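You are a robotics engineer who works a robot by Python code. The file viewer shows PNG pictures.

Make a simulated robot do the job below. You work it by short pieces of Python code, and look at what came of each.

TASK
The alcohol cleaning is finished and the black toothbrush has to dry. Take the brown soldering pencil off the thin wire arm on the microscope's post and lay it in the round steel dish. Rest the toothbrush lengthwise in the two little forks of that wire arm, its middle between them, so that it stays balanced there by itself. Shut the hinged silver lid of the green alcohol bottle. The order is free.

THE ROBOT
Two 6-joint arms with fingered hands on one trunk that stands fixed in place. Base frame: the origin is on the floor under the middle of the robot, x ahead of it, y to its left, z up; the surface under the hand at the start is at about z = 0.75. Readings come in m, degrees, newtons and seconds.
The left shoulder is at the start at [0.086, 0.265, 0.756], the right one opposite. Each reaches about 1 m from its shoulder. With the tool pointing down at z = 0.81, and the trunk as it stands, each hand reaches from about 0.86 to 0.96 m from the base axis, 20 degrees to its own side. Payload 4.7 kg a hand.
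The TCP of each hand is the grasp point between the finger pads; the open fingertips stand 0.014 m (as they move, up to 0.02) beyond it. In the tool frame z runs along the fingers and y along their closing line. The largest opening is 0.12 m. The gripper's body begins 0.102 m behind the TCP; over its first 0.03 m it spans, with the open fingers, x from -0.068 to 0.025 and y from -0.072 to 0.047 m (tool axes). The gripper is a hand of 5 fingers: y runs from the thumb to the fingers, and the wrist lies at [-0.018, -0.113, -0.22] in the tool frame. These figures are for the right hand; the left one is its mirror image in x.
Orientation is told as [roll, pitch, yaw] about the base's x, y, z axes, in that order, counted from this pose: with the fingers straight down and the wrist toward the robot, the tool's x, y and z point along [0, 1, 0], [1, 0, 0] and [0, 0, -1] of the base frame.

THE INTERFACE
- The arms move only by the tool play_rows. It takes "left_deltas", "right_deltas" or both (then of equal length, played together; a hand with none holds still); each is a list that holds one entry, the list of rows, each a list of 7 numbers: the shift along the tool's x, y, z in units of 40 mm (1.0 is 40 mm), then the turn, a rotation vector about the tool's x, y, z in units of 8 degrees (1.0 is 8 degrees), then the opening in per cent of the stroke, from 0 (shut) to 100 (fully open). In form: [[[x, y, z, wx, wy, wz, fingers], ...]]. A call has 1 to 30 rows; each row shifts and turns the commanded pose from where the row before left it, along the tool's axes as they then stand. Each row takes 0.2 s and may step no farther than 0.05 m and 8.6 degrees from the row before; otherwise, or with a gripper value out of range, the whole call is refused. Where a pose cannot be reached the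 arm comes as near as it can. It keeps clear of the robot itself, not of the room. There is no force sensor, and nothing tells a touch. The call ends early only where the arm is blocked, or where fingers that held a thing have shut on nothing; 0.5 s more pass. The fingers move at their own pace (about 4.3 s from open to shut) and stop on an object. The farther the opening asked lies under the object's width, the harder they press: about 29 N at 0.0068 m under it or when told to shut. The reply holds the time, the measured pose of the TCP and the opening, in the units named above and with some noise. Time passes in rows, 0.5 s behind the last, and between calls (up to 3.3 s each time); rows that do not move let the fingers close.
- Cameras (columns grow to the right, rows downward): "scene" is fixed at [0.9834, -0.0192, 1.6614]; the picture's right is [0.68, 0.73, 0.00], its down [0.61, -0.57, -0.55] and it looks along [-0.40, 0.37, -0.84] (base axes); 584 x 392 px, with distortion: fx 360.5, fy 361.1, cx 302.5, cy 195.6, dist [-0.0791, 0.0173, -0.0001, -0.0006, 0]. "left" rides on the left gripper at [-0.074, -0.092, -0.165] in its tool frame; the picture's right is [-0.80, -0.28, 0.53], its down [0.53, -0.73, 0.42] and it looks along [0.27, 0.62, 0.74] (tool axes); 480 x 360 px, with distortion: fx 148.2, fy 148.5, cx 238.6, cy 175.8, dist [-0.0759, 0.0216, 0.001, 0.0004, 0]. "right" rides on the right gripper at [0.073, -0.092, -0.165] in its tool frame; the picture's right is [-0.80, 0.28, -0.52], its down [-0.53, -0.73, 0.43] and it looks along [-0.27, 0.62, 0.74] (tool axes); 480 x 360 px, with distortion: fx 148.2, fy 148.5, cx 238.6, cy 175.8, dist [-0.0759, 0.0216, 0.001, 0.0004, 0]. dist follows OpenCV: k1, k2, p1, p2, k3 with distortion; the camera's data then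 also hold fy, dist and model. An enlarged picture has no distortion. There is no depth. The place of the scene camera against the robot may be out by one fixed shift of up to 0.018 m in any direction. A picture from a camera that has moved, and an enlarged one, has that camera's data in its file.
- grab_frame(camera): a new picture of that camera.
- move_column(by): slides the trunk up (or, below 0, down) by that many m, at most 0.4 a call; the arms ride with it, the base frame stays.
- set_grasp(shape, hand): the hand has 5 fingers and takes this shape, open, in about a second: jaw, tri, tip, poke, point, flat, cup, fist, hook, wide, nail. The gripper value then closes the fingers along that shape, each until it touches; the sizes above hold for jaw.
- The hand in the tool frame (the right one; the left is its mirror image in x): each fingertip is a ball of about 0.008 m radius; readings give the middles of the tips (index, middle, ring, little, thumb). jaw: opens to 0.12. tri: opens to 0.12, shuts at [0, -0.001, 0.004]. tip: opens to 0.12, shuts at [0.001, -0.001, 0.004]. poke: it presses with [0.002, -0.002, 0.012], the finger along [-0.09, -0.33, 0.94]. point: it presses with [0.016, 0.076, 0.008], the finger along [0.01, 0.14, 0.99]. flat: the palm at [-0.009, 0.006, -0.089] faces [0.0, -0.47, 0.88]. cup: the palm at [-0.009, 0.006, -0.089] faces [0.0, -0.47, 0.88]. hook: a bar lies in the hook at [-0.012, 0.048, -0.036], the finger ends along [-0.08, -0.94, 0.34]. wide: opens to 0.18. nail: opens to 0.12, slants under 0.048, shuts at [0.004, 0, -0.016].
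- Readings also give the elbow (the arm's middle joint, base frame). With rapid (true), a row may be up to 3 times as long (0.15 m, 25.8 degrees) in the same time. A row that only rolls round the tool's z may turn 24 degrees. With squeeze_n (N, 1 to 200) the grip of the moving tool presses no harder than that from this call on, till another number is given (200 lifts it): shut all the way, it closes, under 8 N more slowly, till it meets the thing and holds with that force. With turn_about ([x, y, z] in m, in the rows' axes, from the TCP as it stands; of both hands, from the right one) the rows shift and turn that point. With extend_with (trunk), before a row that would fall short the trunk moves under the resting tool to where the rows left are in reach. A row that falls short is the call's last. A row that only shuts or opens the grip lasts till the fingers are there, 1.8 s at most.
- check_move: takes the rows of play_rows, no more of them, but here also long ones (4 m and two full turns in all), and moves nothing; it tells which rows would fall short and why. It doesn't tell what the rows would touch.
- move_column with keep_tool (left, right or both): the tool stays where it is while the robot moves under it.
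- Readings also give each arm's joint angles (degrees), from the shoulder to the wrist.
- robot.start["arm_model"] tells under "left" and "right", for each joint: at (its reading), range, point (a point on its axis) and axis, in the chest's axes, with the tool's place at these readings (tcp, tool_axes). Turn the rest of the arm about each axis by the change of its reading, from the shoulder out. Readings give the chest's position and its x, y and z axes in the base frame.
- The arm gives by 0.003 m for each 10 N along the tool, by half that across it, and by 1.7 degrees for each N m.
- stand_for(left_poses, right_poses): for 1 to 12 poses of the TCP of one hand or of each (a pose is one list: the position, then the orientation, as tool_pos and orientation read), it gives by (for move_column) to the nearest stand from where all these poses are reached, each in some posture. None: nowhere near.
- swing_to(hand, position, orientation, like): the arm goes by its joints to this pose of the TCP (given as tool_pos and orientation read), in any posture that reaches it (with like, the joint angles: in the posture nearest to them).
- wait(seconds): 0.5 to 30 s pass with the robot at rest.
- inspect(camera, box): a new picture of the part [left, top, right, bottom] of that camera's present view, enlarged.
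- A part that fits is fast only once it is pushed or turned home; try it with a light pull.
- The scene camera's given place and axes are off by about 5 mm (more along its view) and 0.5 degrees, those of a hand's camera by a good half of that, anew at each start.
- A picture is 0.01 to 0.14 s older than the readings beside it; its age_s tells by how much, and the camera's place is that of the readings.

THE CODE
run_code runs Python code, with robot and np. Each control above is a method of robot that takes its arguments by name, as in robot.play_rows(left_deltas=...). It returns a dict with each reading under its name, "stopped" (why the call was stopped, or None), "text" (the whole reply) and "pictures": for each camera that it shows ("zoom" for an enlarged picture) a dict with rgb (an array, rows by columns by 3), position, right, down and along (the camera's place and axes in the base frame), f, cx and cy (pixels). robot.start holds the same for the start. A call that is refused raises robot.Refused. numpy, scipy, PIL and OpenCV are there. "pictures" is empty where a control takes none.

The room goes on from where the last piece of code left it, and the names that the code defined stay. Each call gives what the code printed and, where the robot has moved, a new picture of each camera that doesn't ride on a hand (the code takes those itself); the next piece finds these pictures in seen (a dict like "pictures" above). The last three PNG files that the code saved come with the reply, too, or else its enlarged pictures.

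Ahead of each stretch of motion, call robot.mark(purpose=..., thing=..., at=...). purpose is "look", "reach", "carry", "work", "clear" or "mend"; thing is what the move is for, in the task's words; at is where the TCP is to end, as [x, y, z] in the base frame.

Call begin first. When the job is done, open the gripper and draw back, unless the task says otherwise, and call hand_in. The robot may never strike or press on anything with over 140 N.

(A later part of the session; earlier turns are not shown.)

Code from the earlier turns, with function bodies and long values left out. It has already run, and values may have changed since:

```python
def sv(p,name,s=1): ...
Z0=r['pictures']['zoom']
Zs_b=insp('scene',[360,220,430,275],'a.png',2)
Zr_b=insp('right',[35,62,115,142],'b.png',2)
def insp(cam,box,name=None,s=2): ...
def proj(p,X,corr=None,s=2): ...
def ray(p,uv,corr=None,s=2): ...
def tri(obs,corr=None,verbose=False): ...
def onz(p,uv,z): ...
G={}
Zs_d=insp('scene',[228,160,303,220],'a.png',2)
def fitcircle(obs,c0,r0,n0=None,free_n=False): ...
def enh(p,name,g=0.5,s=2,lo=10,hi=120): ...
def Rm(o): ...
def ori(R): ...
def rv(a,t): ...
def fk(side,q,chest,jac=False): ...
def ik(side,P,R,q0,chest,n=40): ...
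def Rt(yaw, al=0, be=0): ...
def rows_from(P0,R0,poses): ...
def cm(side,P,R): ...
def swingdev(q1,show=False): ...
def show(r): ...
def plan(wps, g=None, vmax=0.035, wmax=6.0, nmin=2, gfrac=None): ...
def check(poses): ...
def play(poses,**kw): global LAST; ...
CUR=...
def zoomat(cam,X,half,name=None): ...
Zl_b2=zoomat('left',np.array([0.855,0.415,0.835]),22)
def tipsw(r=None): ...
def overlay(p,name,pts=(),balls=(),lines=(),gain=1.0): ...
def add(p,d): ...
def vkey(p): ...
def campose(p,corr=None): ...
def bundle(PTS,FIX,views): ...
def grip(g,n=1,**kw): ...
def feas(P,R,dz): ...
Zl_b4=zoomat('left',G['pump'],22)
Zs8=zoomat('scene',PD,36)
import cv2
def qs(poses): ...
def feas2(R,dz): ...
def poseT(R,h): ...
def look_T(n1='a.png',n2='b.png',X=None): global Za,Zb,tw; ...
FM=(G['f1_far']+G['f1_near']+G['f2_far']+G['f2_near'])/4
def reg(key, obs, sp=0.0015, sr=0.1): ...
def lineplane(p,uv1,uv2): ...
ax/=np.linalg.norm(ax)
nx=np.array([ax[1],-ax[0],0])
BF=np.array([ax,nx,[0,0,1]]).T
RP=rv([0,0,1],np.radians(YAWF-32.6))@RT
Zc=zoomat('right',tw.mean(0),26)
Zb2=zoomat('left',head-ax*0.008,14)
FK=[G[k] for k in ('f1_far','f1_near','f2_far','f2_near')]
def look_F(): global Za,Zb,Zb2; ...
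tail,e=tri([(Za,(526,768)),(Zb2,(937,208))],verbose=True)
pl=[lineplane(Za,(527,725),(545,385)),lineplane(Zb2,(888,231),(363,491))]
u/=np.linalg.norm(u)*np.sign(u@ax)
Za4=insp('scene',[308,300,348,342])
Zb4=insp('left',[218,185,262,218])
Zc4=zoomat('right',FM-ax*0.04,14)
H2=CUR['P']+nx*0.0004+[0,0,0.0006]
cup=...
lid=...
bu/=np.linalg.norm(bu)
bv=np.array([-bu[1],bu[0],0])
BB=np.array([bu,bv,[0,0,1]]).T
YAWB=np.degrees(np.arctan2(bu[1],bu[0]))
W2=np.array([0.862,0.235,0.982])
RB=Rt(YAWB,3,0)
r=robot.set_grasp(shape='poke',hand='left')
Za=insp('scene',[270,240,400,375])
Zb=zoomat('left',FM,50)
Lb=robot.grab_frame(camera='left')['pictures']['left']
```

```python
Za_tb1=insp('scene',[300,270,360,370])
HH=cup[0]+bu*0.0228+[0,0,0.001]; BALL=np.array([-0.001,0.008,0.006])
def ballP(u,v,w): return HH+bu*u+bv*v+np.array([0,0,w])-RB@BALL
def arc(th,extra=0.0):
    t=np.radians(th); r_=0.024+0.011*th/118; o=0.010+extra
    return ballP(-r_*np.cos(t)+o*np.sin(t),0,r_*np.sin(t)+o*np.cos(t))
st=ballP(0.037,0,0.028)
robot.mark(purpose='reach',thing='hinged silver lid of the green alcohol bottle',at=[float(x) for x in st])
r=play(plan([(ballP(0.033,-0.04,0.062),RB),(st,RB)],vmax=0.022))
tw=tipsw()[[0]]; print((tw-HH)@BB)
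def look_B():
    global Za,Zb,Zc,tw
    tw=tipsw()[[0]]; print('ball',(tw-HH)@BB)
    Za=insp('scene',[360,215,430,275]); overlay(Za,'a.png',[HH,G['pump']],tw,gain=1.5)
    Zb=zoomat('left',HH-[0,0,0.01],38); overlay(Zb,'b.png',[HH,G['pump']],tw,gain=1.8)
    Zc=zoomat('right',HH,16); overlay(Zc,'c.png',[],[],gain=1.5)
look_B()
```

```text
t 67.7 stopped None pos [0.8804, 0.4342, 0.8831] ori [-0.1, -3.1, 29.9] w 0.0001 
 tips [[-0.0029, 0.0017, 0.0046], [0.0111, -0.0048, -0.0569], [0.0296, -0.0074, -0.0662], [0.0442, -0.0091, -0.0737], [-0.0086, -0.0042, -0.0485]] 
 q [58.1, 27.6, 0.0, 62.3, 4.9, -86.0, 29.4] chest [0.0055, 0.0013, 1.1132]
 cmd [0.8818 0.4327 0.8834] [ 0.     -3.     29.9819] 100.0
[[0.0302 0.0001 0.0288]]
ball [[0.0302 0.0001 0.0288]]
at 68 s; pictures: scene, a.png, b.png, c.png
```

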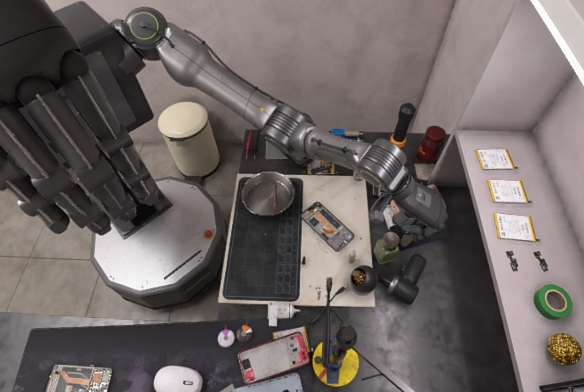

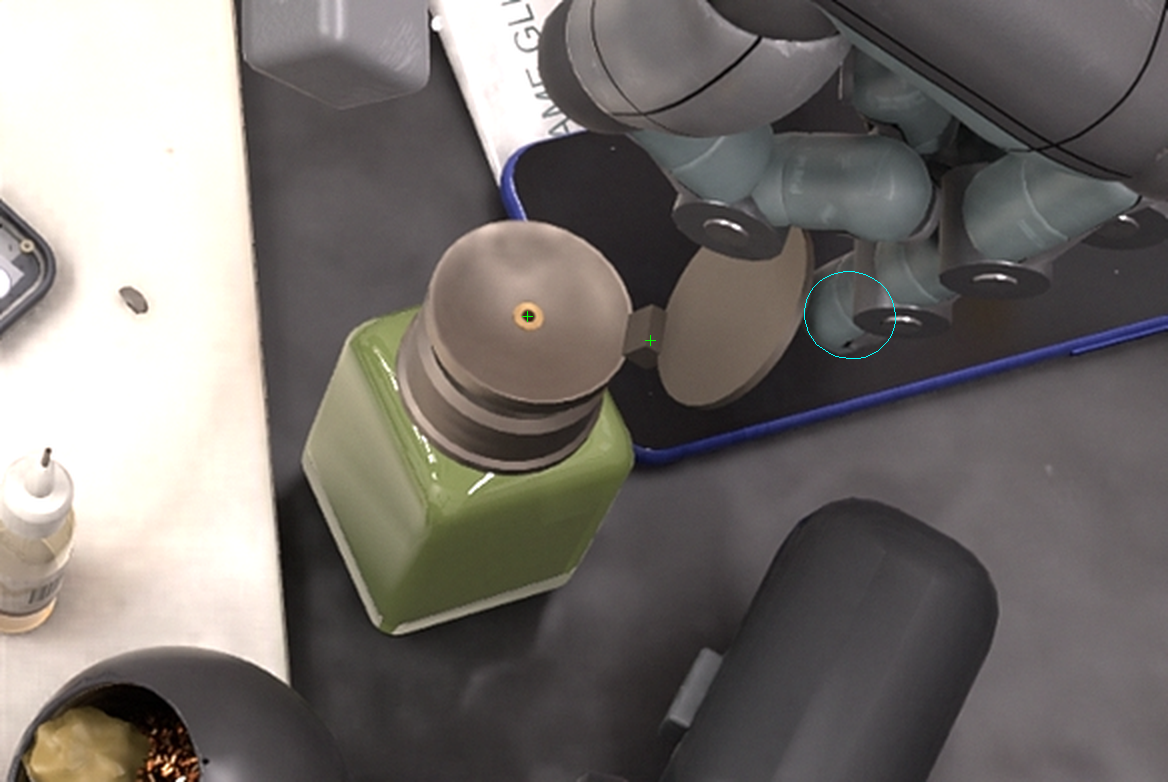

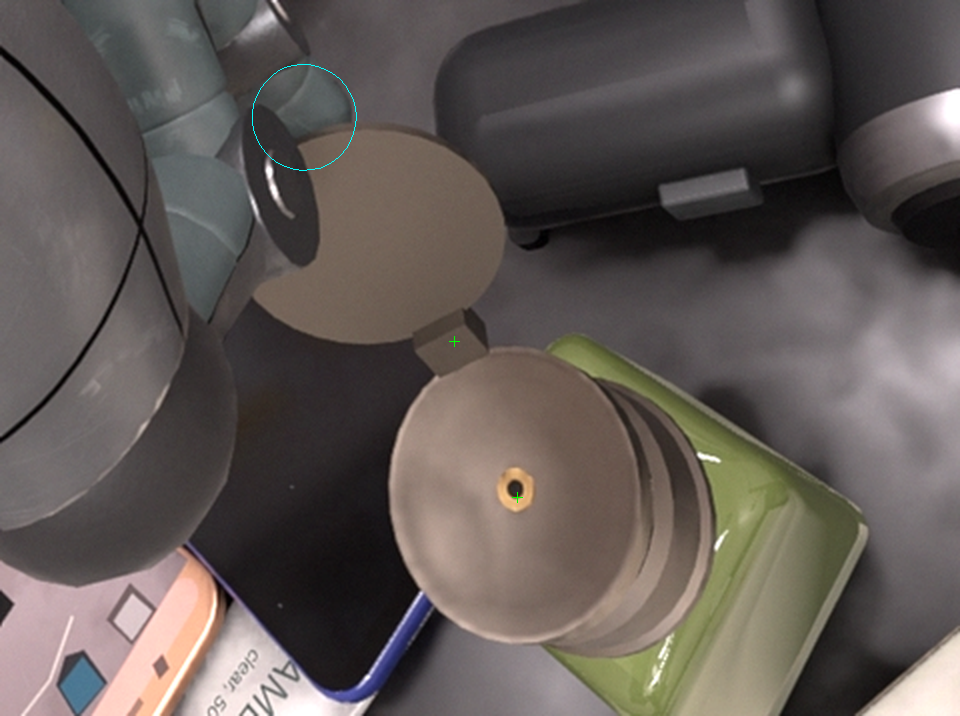

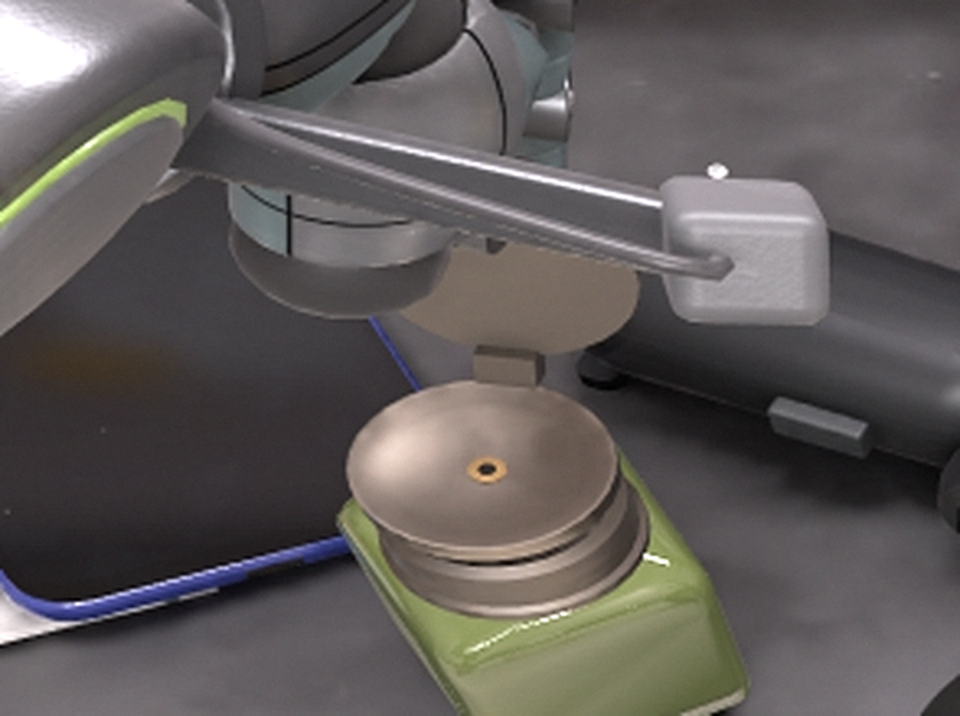

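```python
BALL=np.array([-0.002,0.001,0.0048])
robot.mark(purpose='work',thing='hinged silver lid of the green alcohol bottle',at=[float(x) for x in arc(0)])
r=play([(arc(th,0.001),RB,100.) for th in (118,113,107,100,93,86,79,73,69)])
look_B()
```

```text
t 69.8 stopped None pos [0.8543, 0.4179, 0.8878] ori [-0.1, -3.1, 29.9] w 0.0001 
 tips [[-0.0029, 0.0017, 0.0046], [0.0111, -0.0048, -0.0569], [0.0296, -0.0074, -0.0662], [0.0442, -0.0091, -0.0737], [-0.0086, -0.0042, -0.0485]] 
 q [54.9, 27.1, 0.0, 71.4, 4.6, -91.9, 30.6] chest [0.0054, 0.0013, 1.1132]
 cmd [0.8548 0.4183 0.8869] [ 0.     -3.     29.9819] 100.0
ball [[-0.0006 -0.001   0.0335]]
at 70 s; pictures: scene, a.png, b.png, c.png
```

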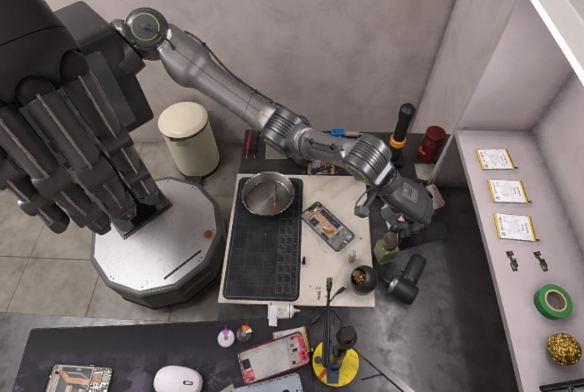

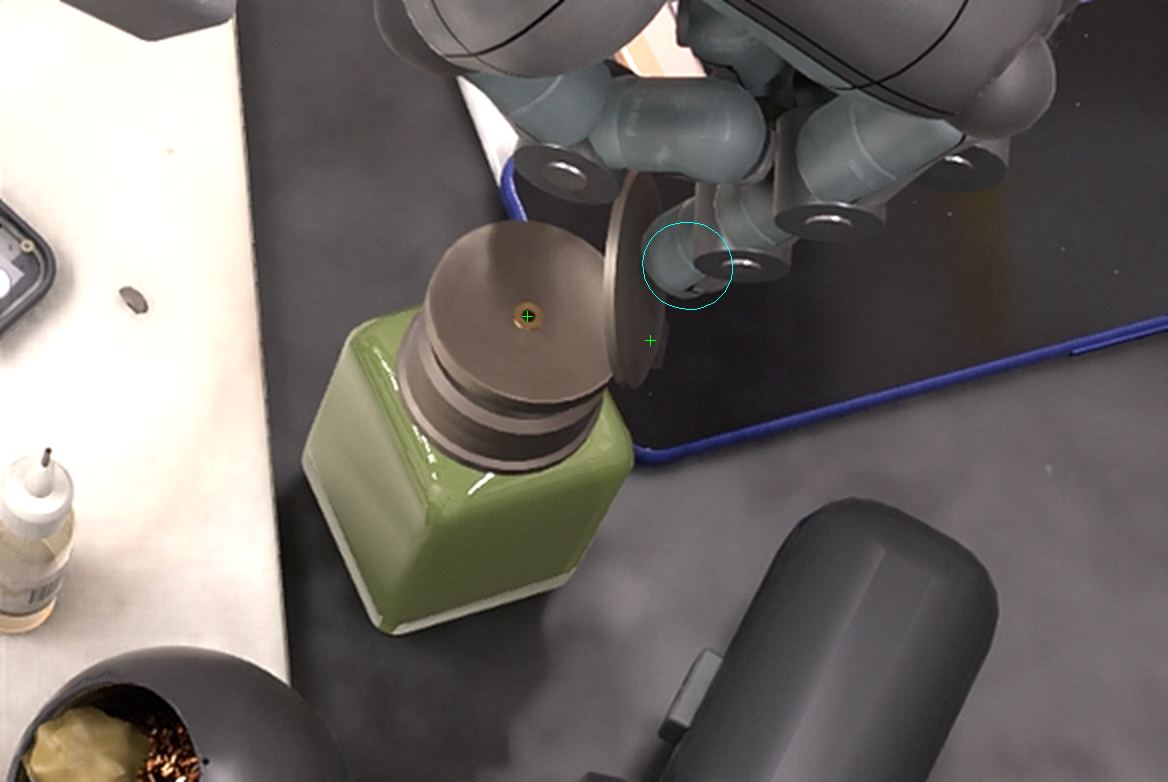

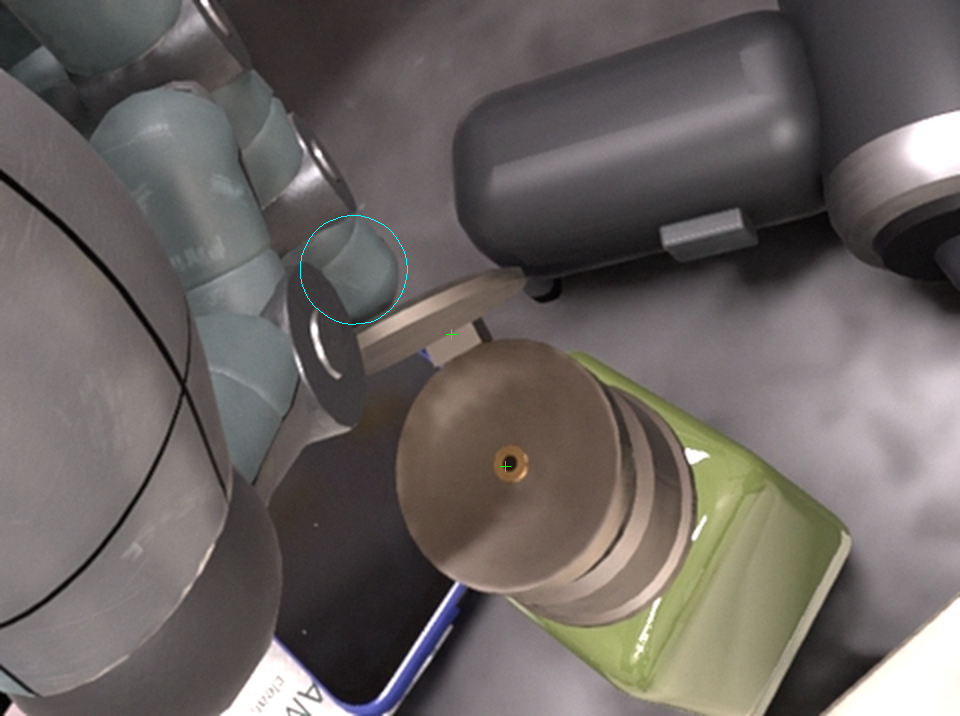

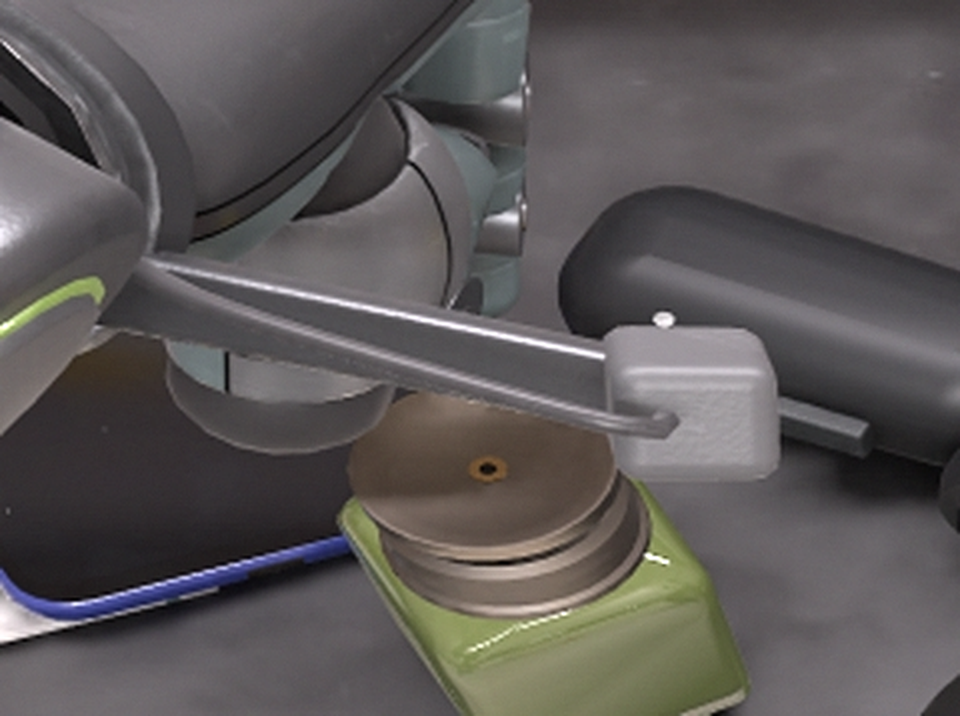

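```python
r=play([(arc(th,0.001+0.0022*(69-th)/69),RB,100.) for th in (64,56,47,38,29,21,14,8,3,0)])
look_B()
```

```text
t 72.0 stopped None pos [0.8355, 0.4073, 0.8693] ori [-0.1, -3.1, 29.9] w 0.0001 
 tips [[-0.0029, 0.0017, 0.0046], [0.0111, -0.0048, -0.0569], [0.0296, -0.0074, -0.0662], [0.0442, -0.0091, -0.0737], [-0.0086, -0.0042, -0.0485]] 
 q [51.3, 25.9, 0.0, 77.2, 3.7, -94.0, 31.6] chest [0.0053, 0.0012, 1.1132]
 cmd [0.8346 0.4066 0.8678] [ 0.     -3.     29.9819] 100.0
ball [[-0.0222 -0.0007  0.015 ]]
at 72 s; pictures: scene, a.png, b.png, c.png
```

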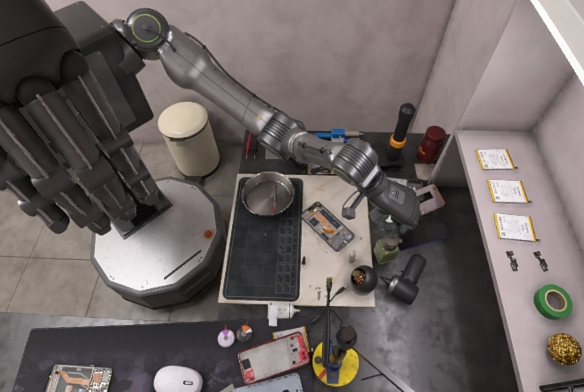

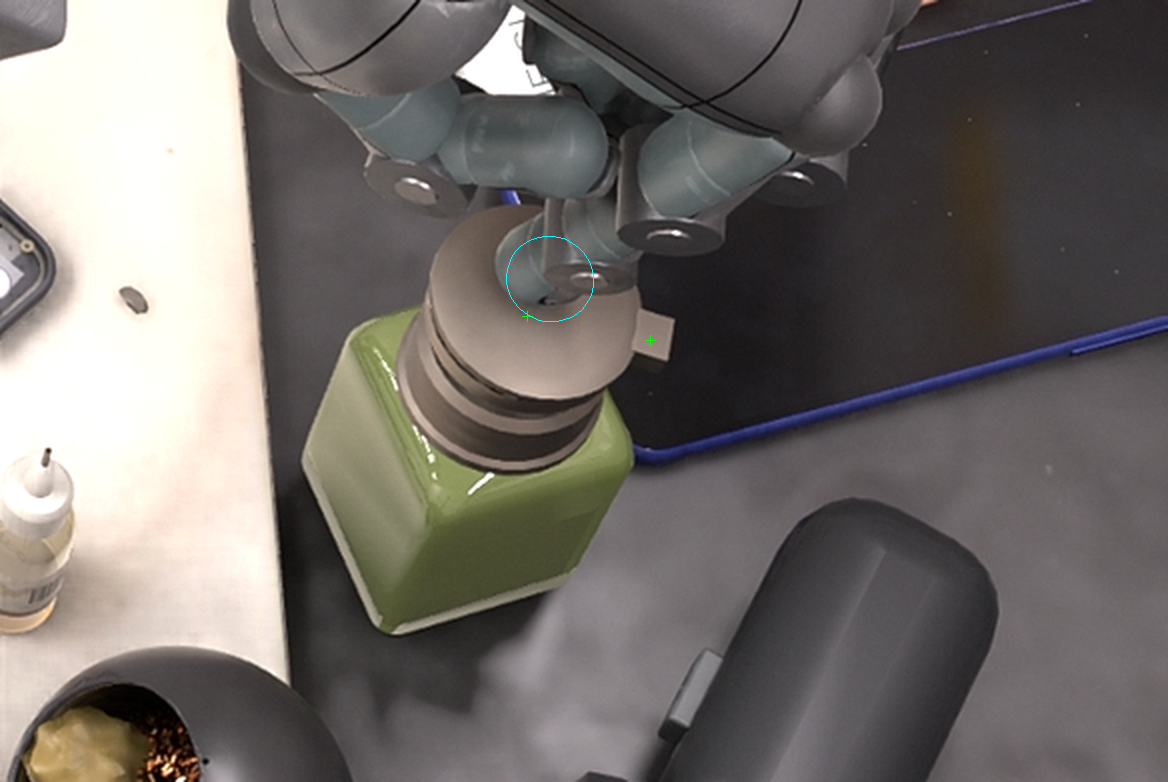

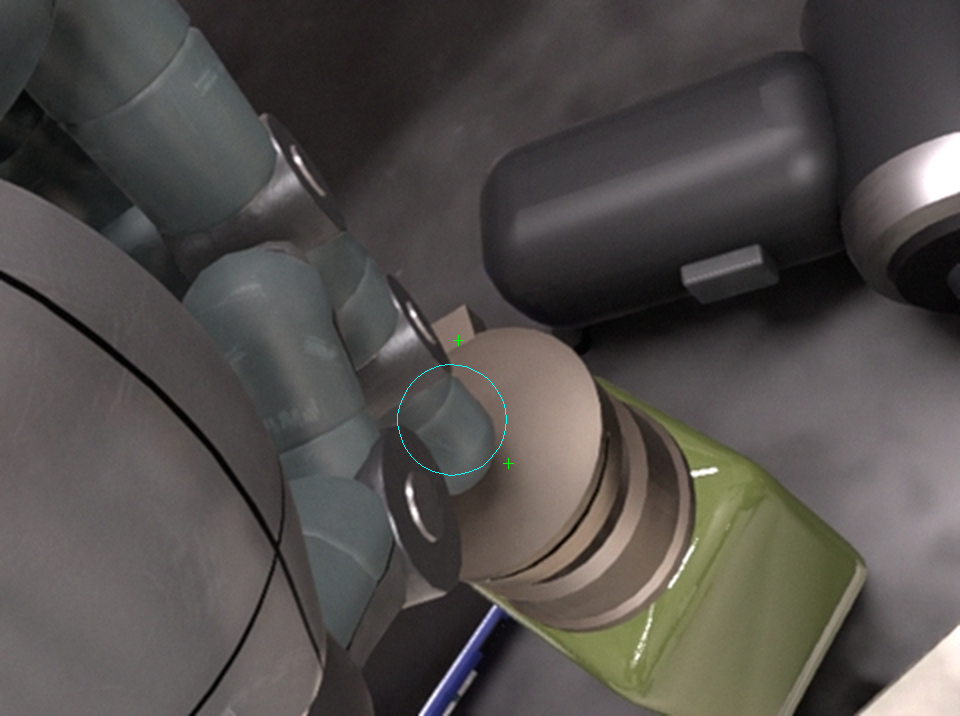

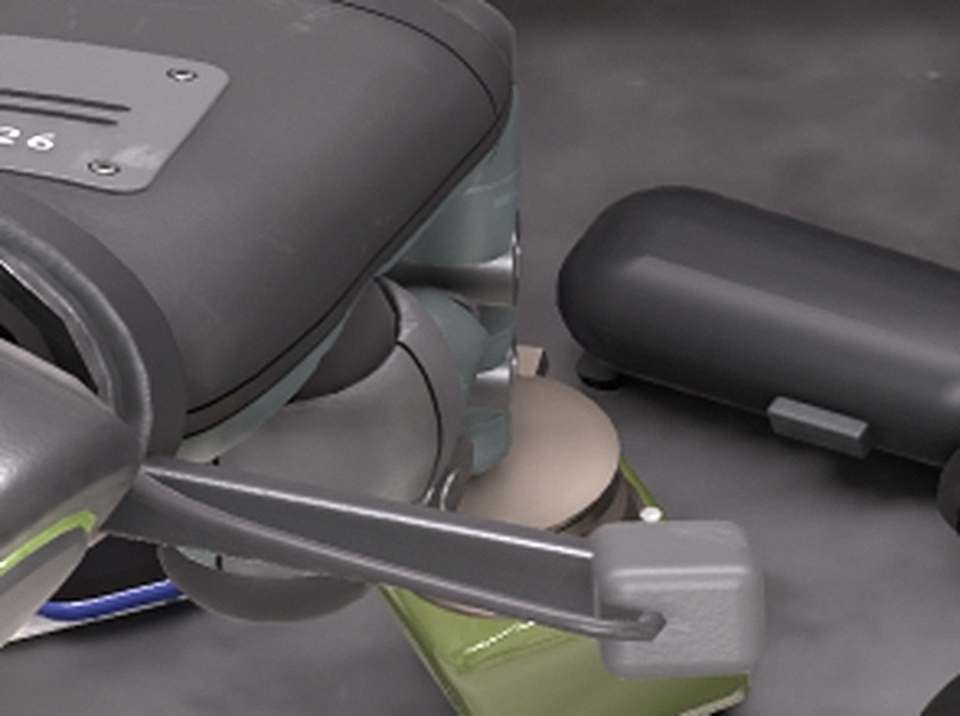

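```python
Zq0=insp('scene',[376,226,408,256])
r=play([(CUR['P']+[0,0,-0.001],RB,100.),(CUR['P']+[0,0,-0.0017],RB,100.)])
Zq1=insp('scene',[376,226,408,256])
sv({'rgb':np.clip(np.hstack([Zq0['rgb'][:,120:470],Zq1['rgb'][:,120:470]])*1.5,0,255)},'a.png',2)
Zb=zoomat('left',cup[0],20); enh(Zb,'b.png',0.8,lo=0,hi=150)
```

```text
t 72.9 stopped None pos [0.835, 0.4077, 0.8658] ori [-0.1, -3.1, 29.9] w 0.0001 
 tips [[-0.0028, -0.0005, 0.0035], [0.0111, -0.0048, -0.0569], [0.0296, -0.0074, -0.0662], [0.0442, -0.0091, -0.0737], [-0.0086, -0.0042, -0.0485]] 
 q [51.1, 25.9, 0.0, 77.2, 3.7, -93.9, 31.7] chest [0.0052, 0.0012, 1.1132]
 cmd [0.8346 0.4066 0.8661] [ 0.     -3.     29.9819] 100.0
at 73 s; pictures: scene, a.png, b.png
```

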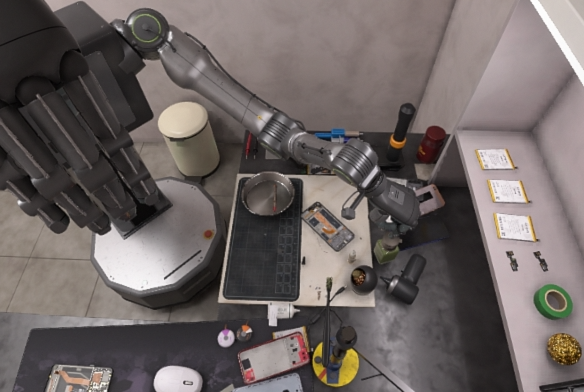

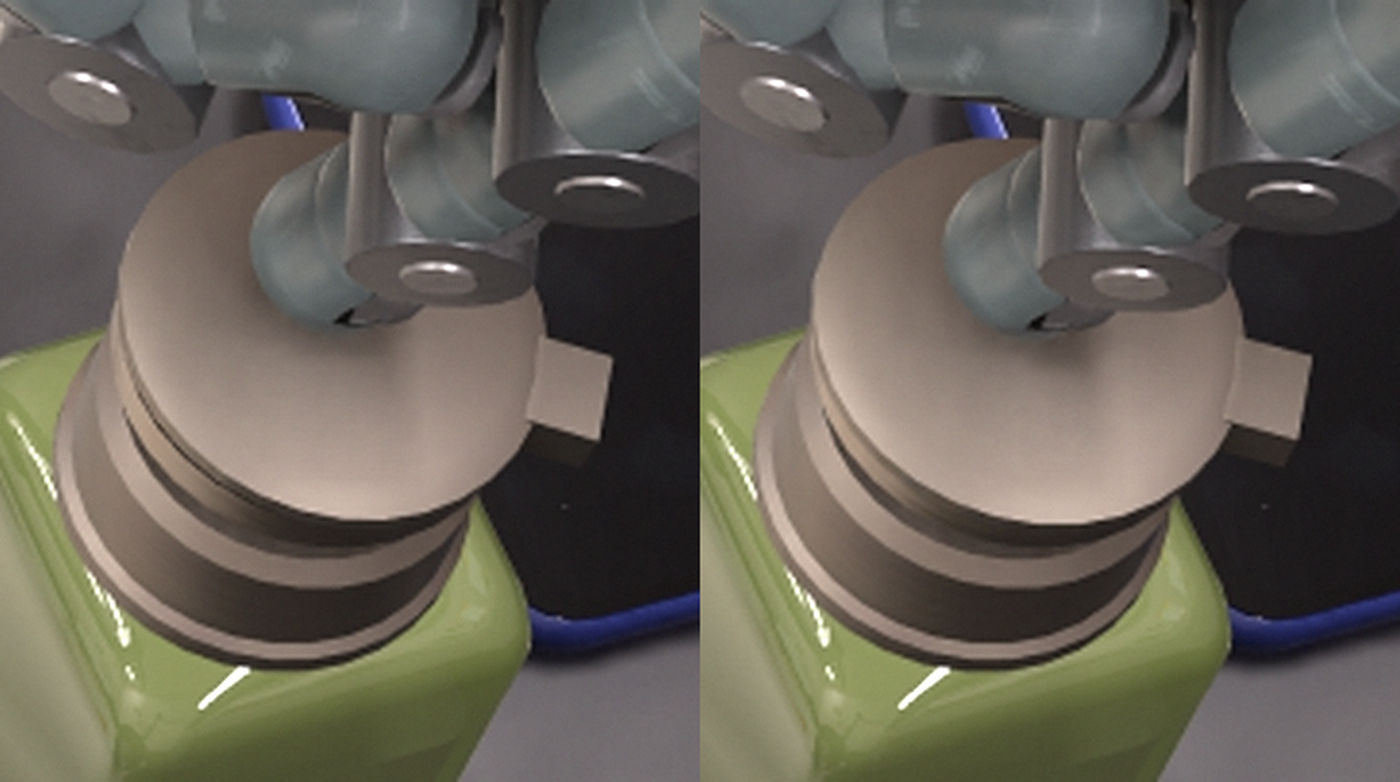

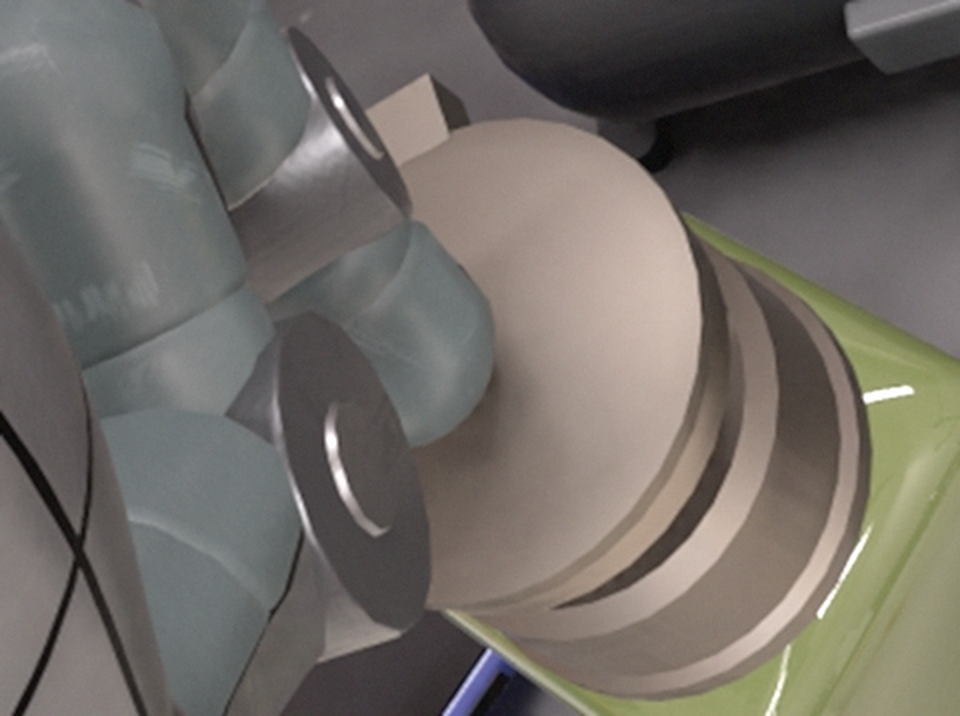

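```python
END=np.array([0.745,0.43,1.01])
robot.mark(purpose='clear',thing='hinged silver lid of the green alcohol bottle',at=[float(x) for x in END])
r=play(plan([(CUR['P']+[-0.003,0,0.03],RB),(END,Rt(25,14,-3))],vmax=0.022))
r=robot.set_grasp(shape='jaw',hand='left'); LAST=r; show(r)
Ze1=insp('scene',[200,130,480,392]); sv({'rgb':np.vstack([Z0['rgb'],Ze1['rgb']])},'a.png',1.6)
Ze2=insp('scene',[300,270,360,370]); Ze3=insp('scene',[376,226,408,256]); Ze4=insp('scene',[228,160,303,220]); Ze5=zoomat('left',cup[0]-[0,0,0.02],24)
sv({'rgb':np.clip(np.vstack([np.hstack([Za_tb1['rgb'][:,146:438],Ze2['rgb'][:,146:438],Ze3['rgb']]),np.hstack([Ze4['rgb'],cv2.resize(np.asarray(Ze5['rgb']).astype(np.uint8),(584,391))])])*1.4,0,255)},'b.png',1.2)
Ze6=zoomat('left',FM,32); enh(Ze6,'c.png',0.8,hi=150)
```

```text
t 75.6 stopped None pos [0.7449, 0.4305, 1.0103] ori [-3.0, -14.0, 24.8] w 0.0001 
 tips [[-0.0028, -0.0005, 0.0035], [0.0111, -0.0048, -0.0569], [0.0296, -0.0074, -0.0662], [0.0442, -0.0091, -0.0737], [-0.0086, -0.0042, -0.0485]] 
 q [48.5, 39.4, 0.0, 105.8, 17.6, -106.9, 35.3] chest [0.006, 0.0009, 1.1128]
 cmd [0.745 0.43  1.01 ] [ -3. -14.  25.] 100.0
t 76.5 stopped None pos [0.745, 0.4306, 1.0102] ori [-3.0, -14.0, 24.9] w 0.1095 
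 tips [[-0.0073, 0.0668, 0.0037], [0.0122, 0.0609, 0.0046], [0.032, 0.063, 0.0012], [0.0515, 0.0572, -0.0179], [-0.0014, -0.0647, 0.0029]] 
 q [48.6, 39.5, 0.0, 105.7, 17.8, -106.9, 35.3] chest [0.0062, 0.0009, 1.1128]
 cmd [0.745 0.43  1.01 ] [ -3. -14.  25.] 100.0
at 77 s; pictures: scene, a.png, b.png, c.png
```

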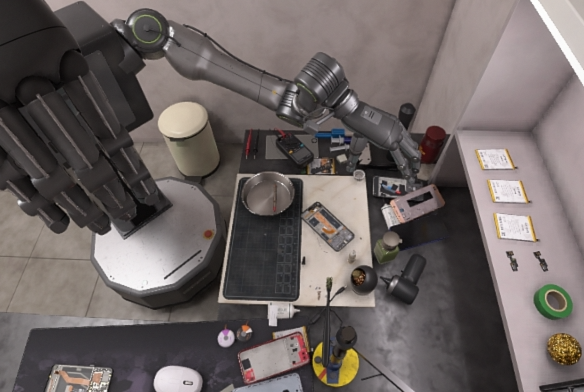

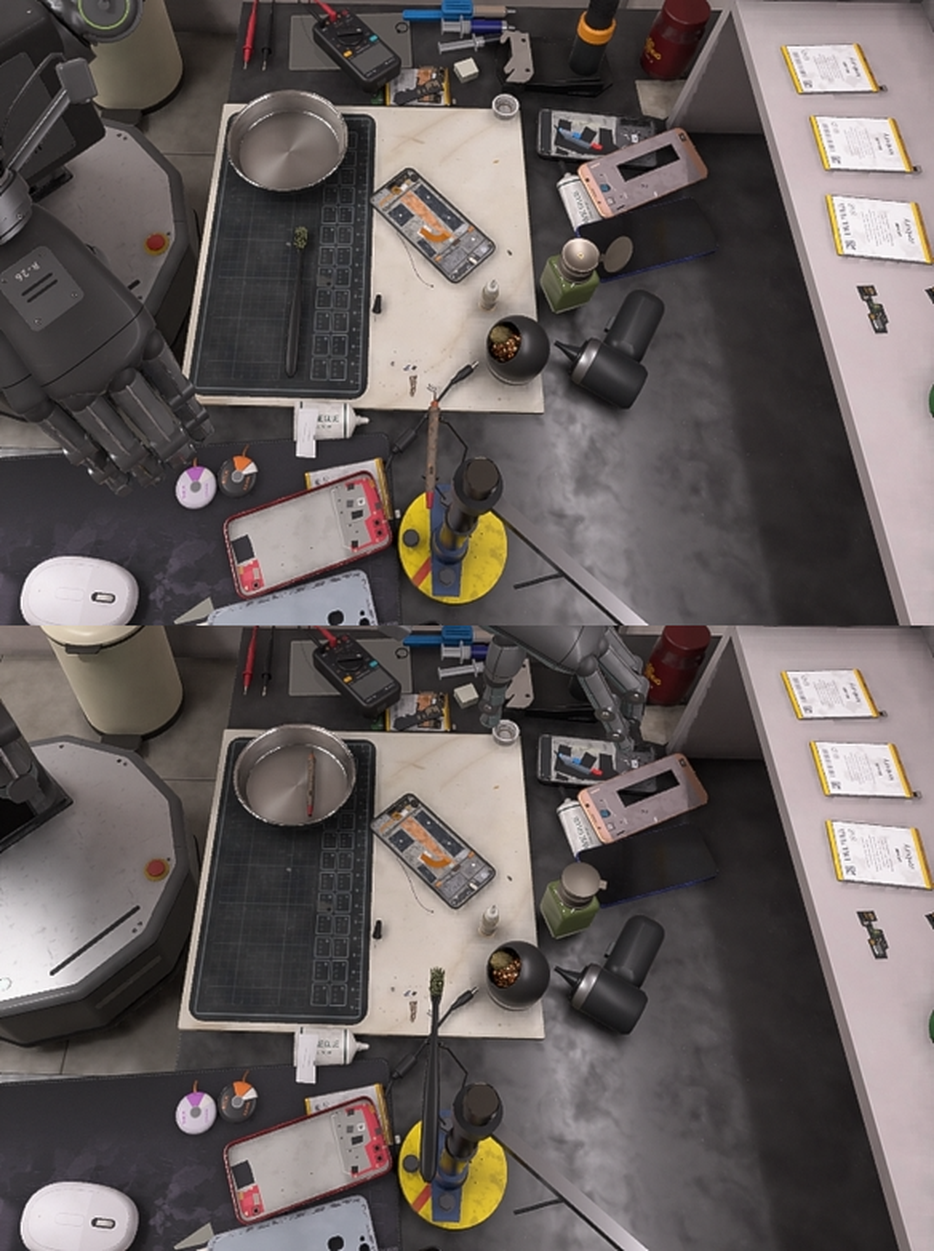

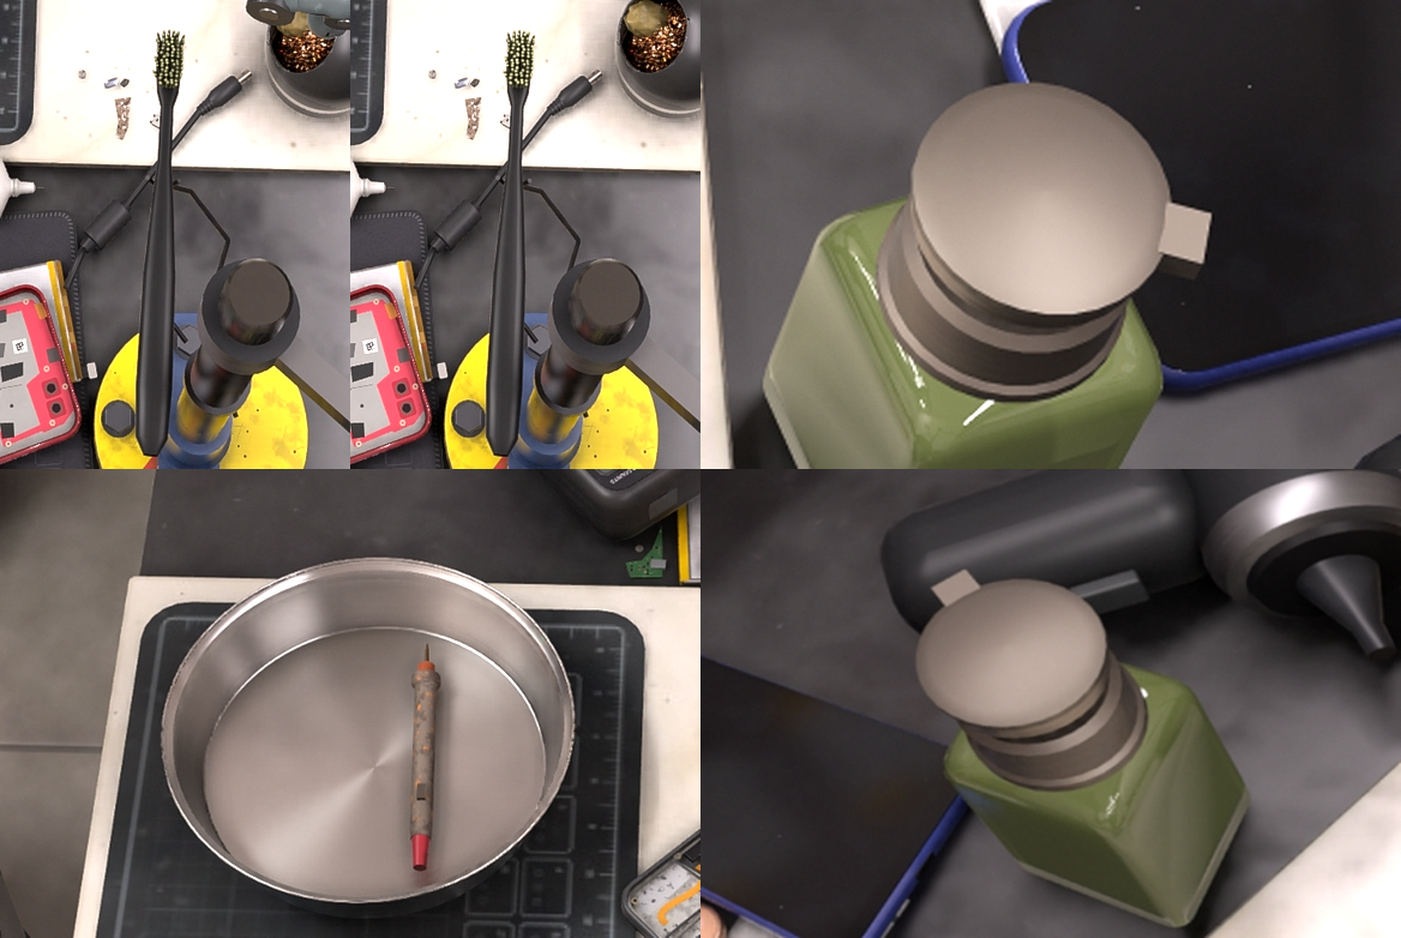

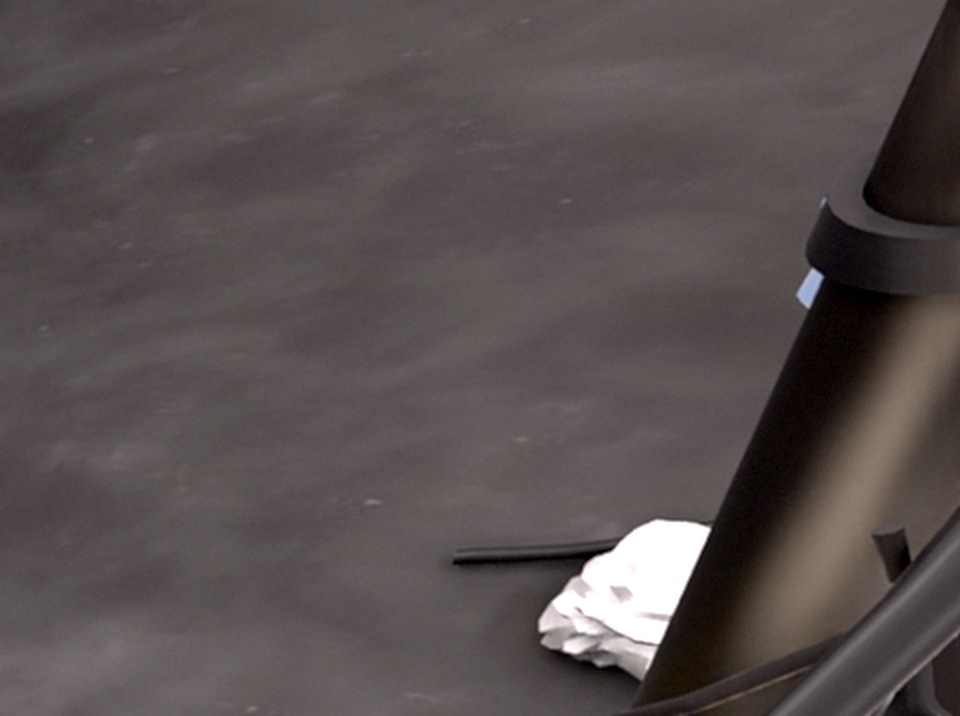

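```python
def m2(u,v): return (u/1.2*2,(v/1.2-391)*2)
c1=onz(Ze4,m2(376,767),0.7723); print('dish shift',c1-G['dish'],np.linalg.norm(c1-G['dish']))
a0,b0=onz(Zs8,(539,551),0.777),onz(Zs8,(638,345),0.777); a1,b1=onz(Ze4,m2(419,867),0.777),onz(Ze4,m2(427,646),0.777)
h=lambda a,b: np.degrees(np.arctan2((b-a)[1],(b-a)[0])); print('pencil heading',h(a0,b0),h(a1,b1),'red end from centre',np.linalg.norm((a0-G['dish'])[:2]),np.linalg.norm((a1-c1)[:2]),h(G['dish'],a0),h(c1,a1))
A=cv2.cvtColor(np.asarray(Za_tb1['rgb']).astype(np.uint8),cv2.COLOR_RGB2GRAY).astype(np.float32)[20:85,265:310]; Bq=cv2.cvtColor(np.asarray(Ze2['rgb']).astype(np.uint8),cv2.COLOR_RGB2GRAY).astype(np.float32)[20:85,265:310]
print('toothbrush head drift px',cv2.phaseCorrelate(A,Bq))
Ze7=zoomat('right',FM,20); enh(Ze7,'a.png',0.8,hi=170)
```

```text
dish shift [ 0.0162 -0.0013  0.    ] 0.01620679671059214
pencil heading 117.13400526988963 137.31351229152992 red end from centre 0.047977261681659965 0.04908344356174548 -47.249446057363855 -21.569572244255635
toothbrush head drift px ((0.55771551983295, 0.07068735283272787), 0.9621352153059877)
at 77 s; pictures: a.png
```

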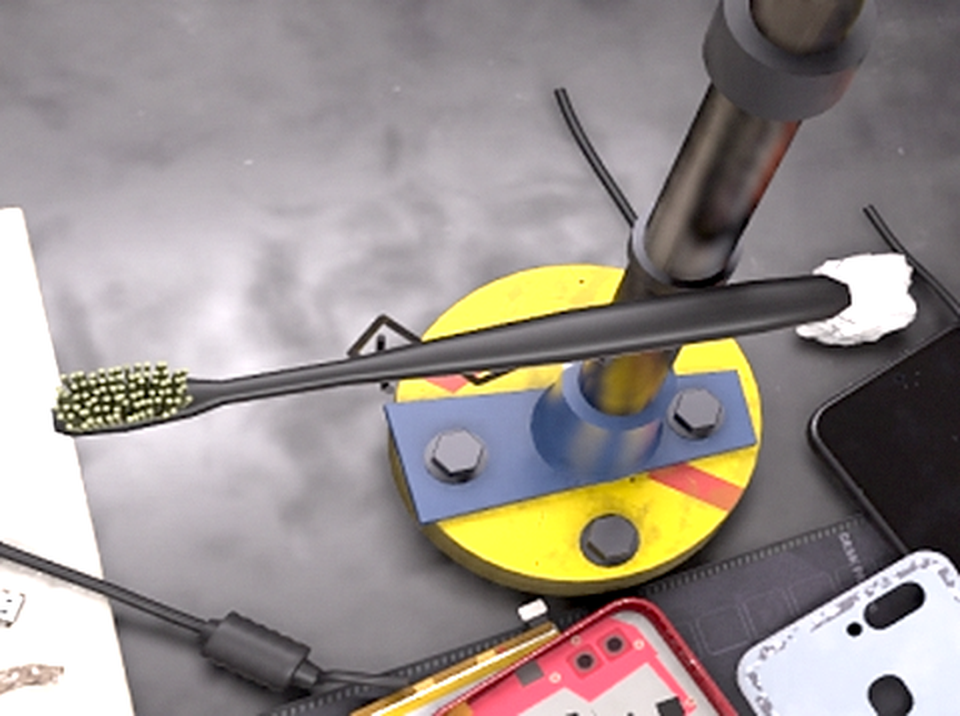

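```python
def polar(p,c,z,r0,r1):
    t=np.radians(np.arange(0,360,0.5)); rr=np.arange(r0,r1,0.0004)
    X=np.stack([c[0]+rr[:,None]*np.cos(t),c[1]+rr[:,None]*np.sin(t),np.full((len(rr),len(t)),z)],-1)
    u=proj(p,X,s=1).astype(np.float32); g=np.log(np.asarray(p['rgb']).astype(np.float32).mean(2)+5)
    g=cv2.GaussianBlur(g,(0,0),1.2)-cv2.GaussianBlur(g,(0,0),4); a=np.clip(cv2.remap(g,u[...,0],u[...,1],cv2.INTER_LINEAR),-.01,.01); return a-a.mean(1,keepdims=True)
a=polar(Zs_d,G['dish'],0.7725,0.012,0.055); b=polar(Ze4,c1,0.7725,0.012,0.055)
cc=np.array([(np.roll(a,k,1)*b).sum() for k in range(720)])/np.sqrt((a*a).sum()*(b*b).sum()); print(np.argsort(-cc)[:6]*0.5,np.sort(-cc)[:6],cc.std())
tl=(onz(Ze2,((501/1.2-292+146)*2,454/1.2*2),0.936)-FM)@BF; hd=(onz(Ze2,((520/1.2-292+146)*2,33/1.2*2),0.926)-FM)@BF
print('tail',tl,'head',hd,'middle',(tl+hd)/2)
print('drift',cv2.phaseCorrelate(A[:64,:40].copy(),Bq[:64,:40].copy()))
```

```text
[356.5 356.  357.  357.5 355.5 358. ] [-0.3404 -0.3399 -0.3398 -0.3385 -0.3382 -0.3369] 0.12612227
tail [-0.0851  0.0005  0.0094] head [ 0.0922 -0.0011 -0.0006] middle [ 0.0035 -0.0003  0.0044]
drift ((0.07346679150561286, 0.04978950056704434), 0.9812281802296638)
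at 77 s; pictures: none, as the robot has not moved
```

Request:
hand_in()

```text
Handed in.
```

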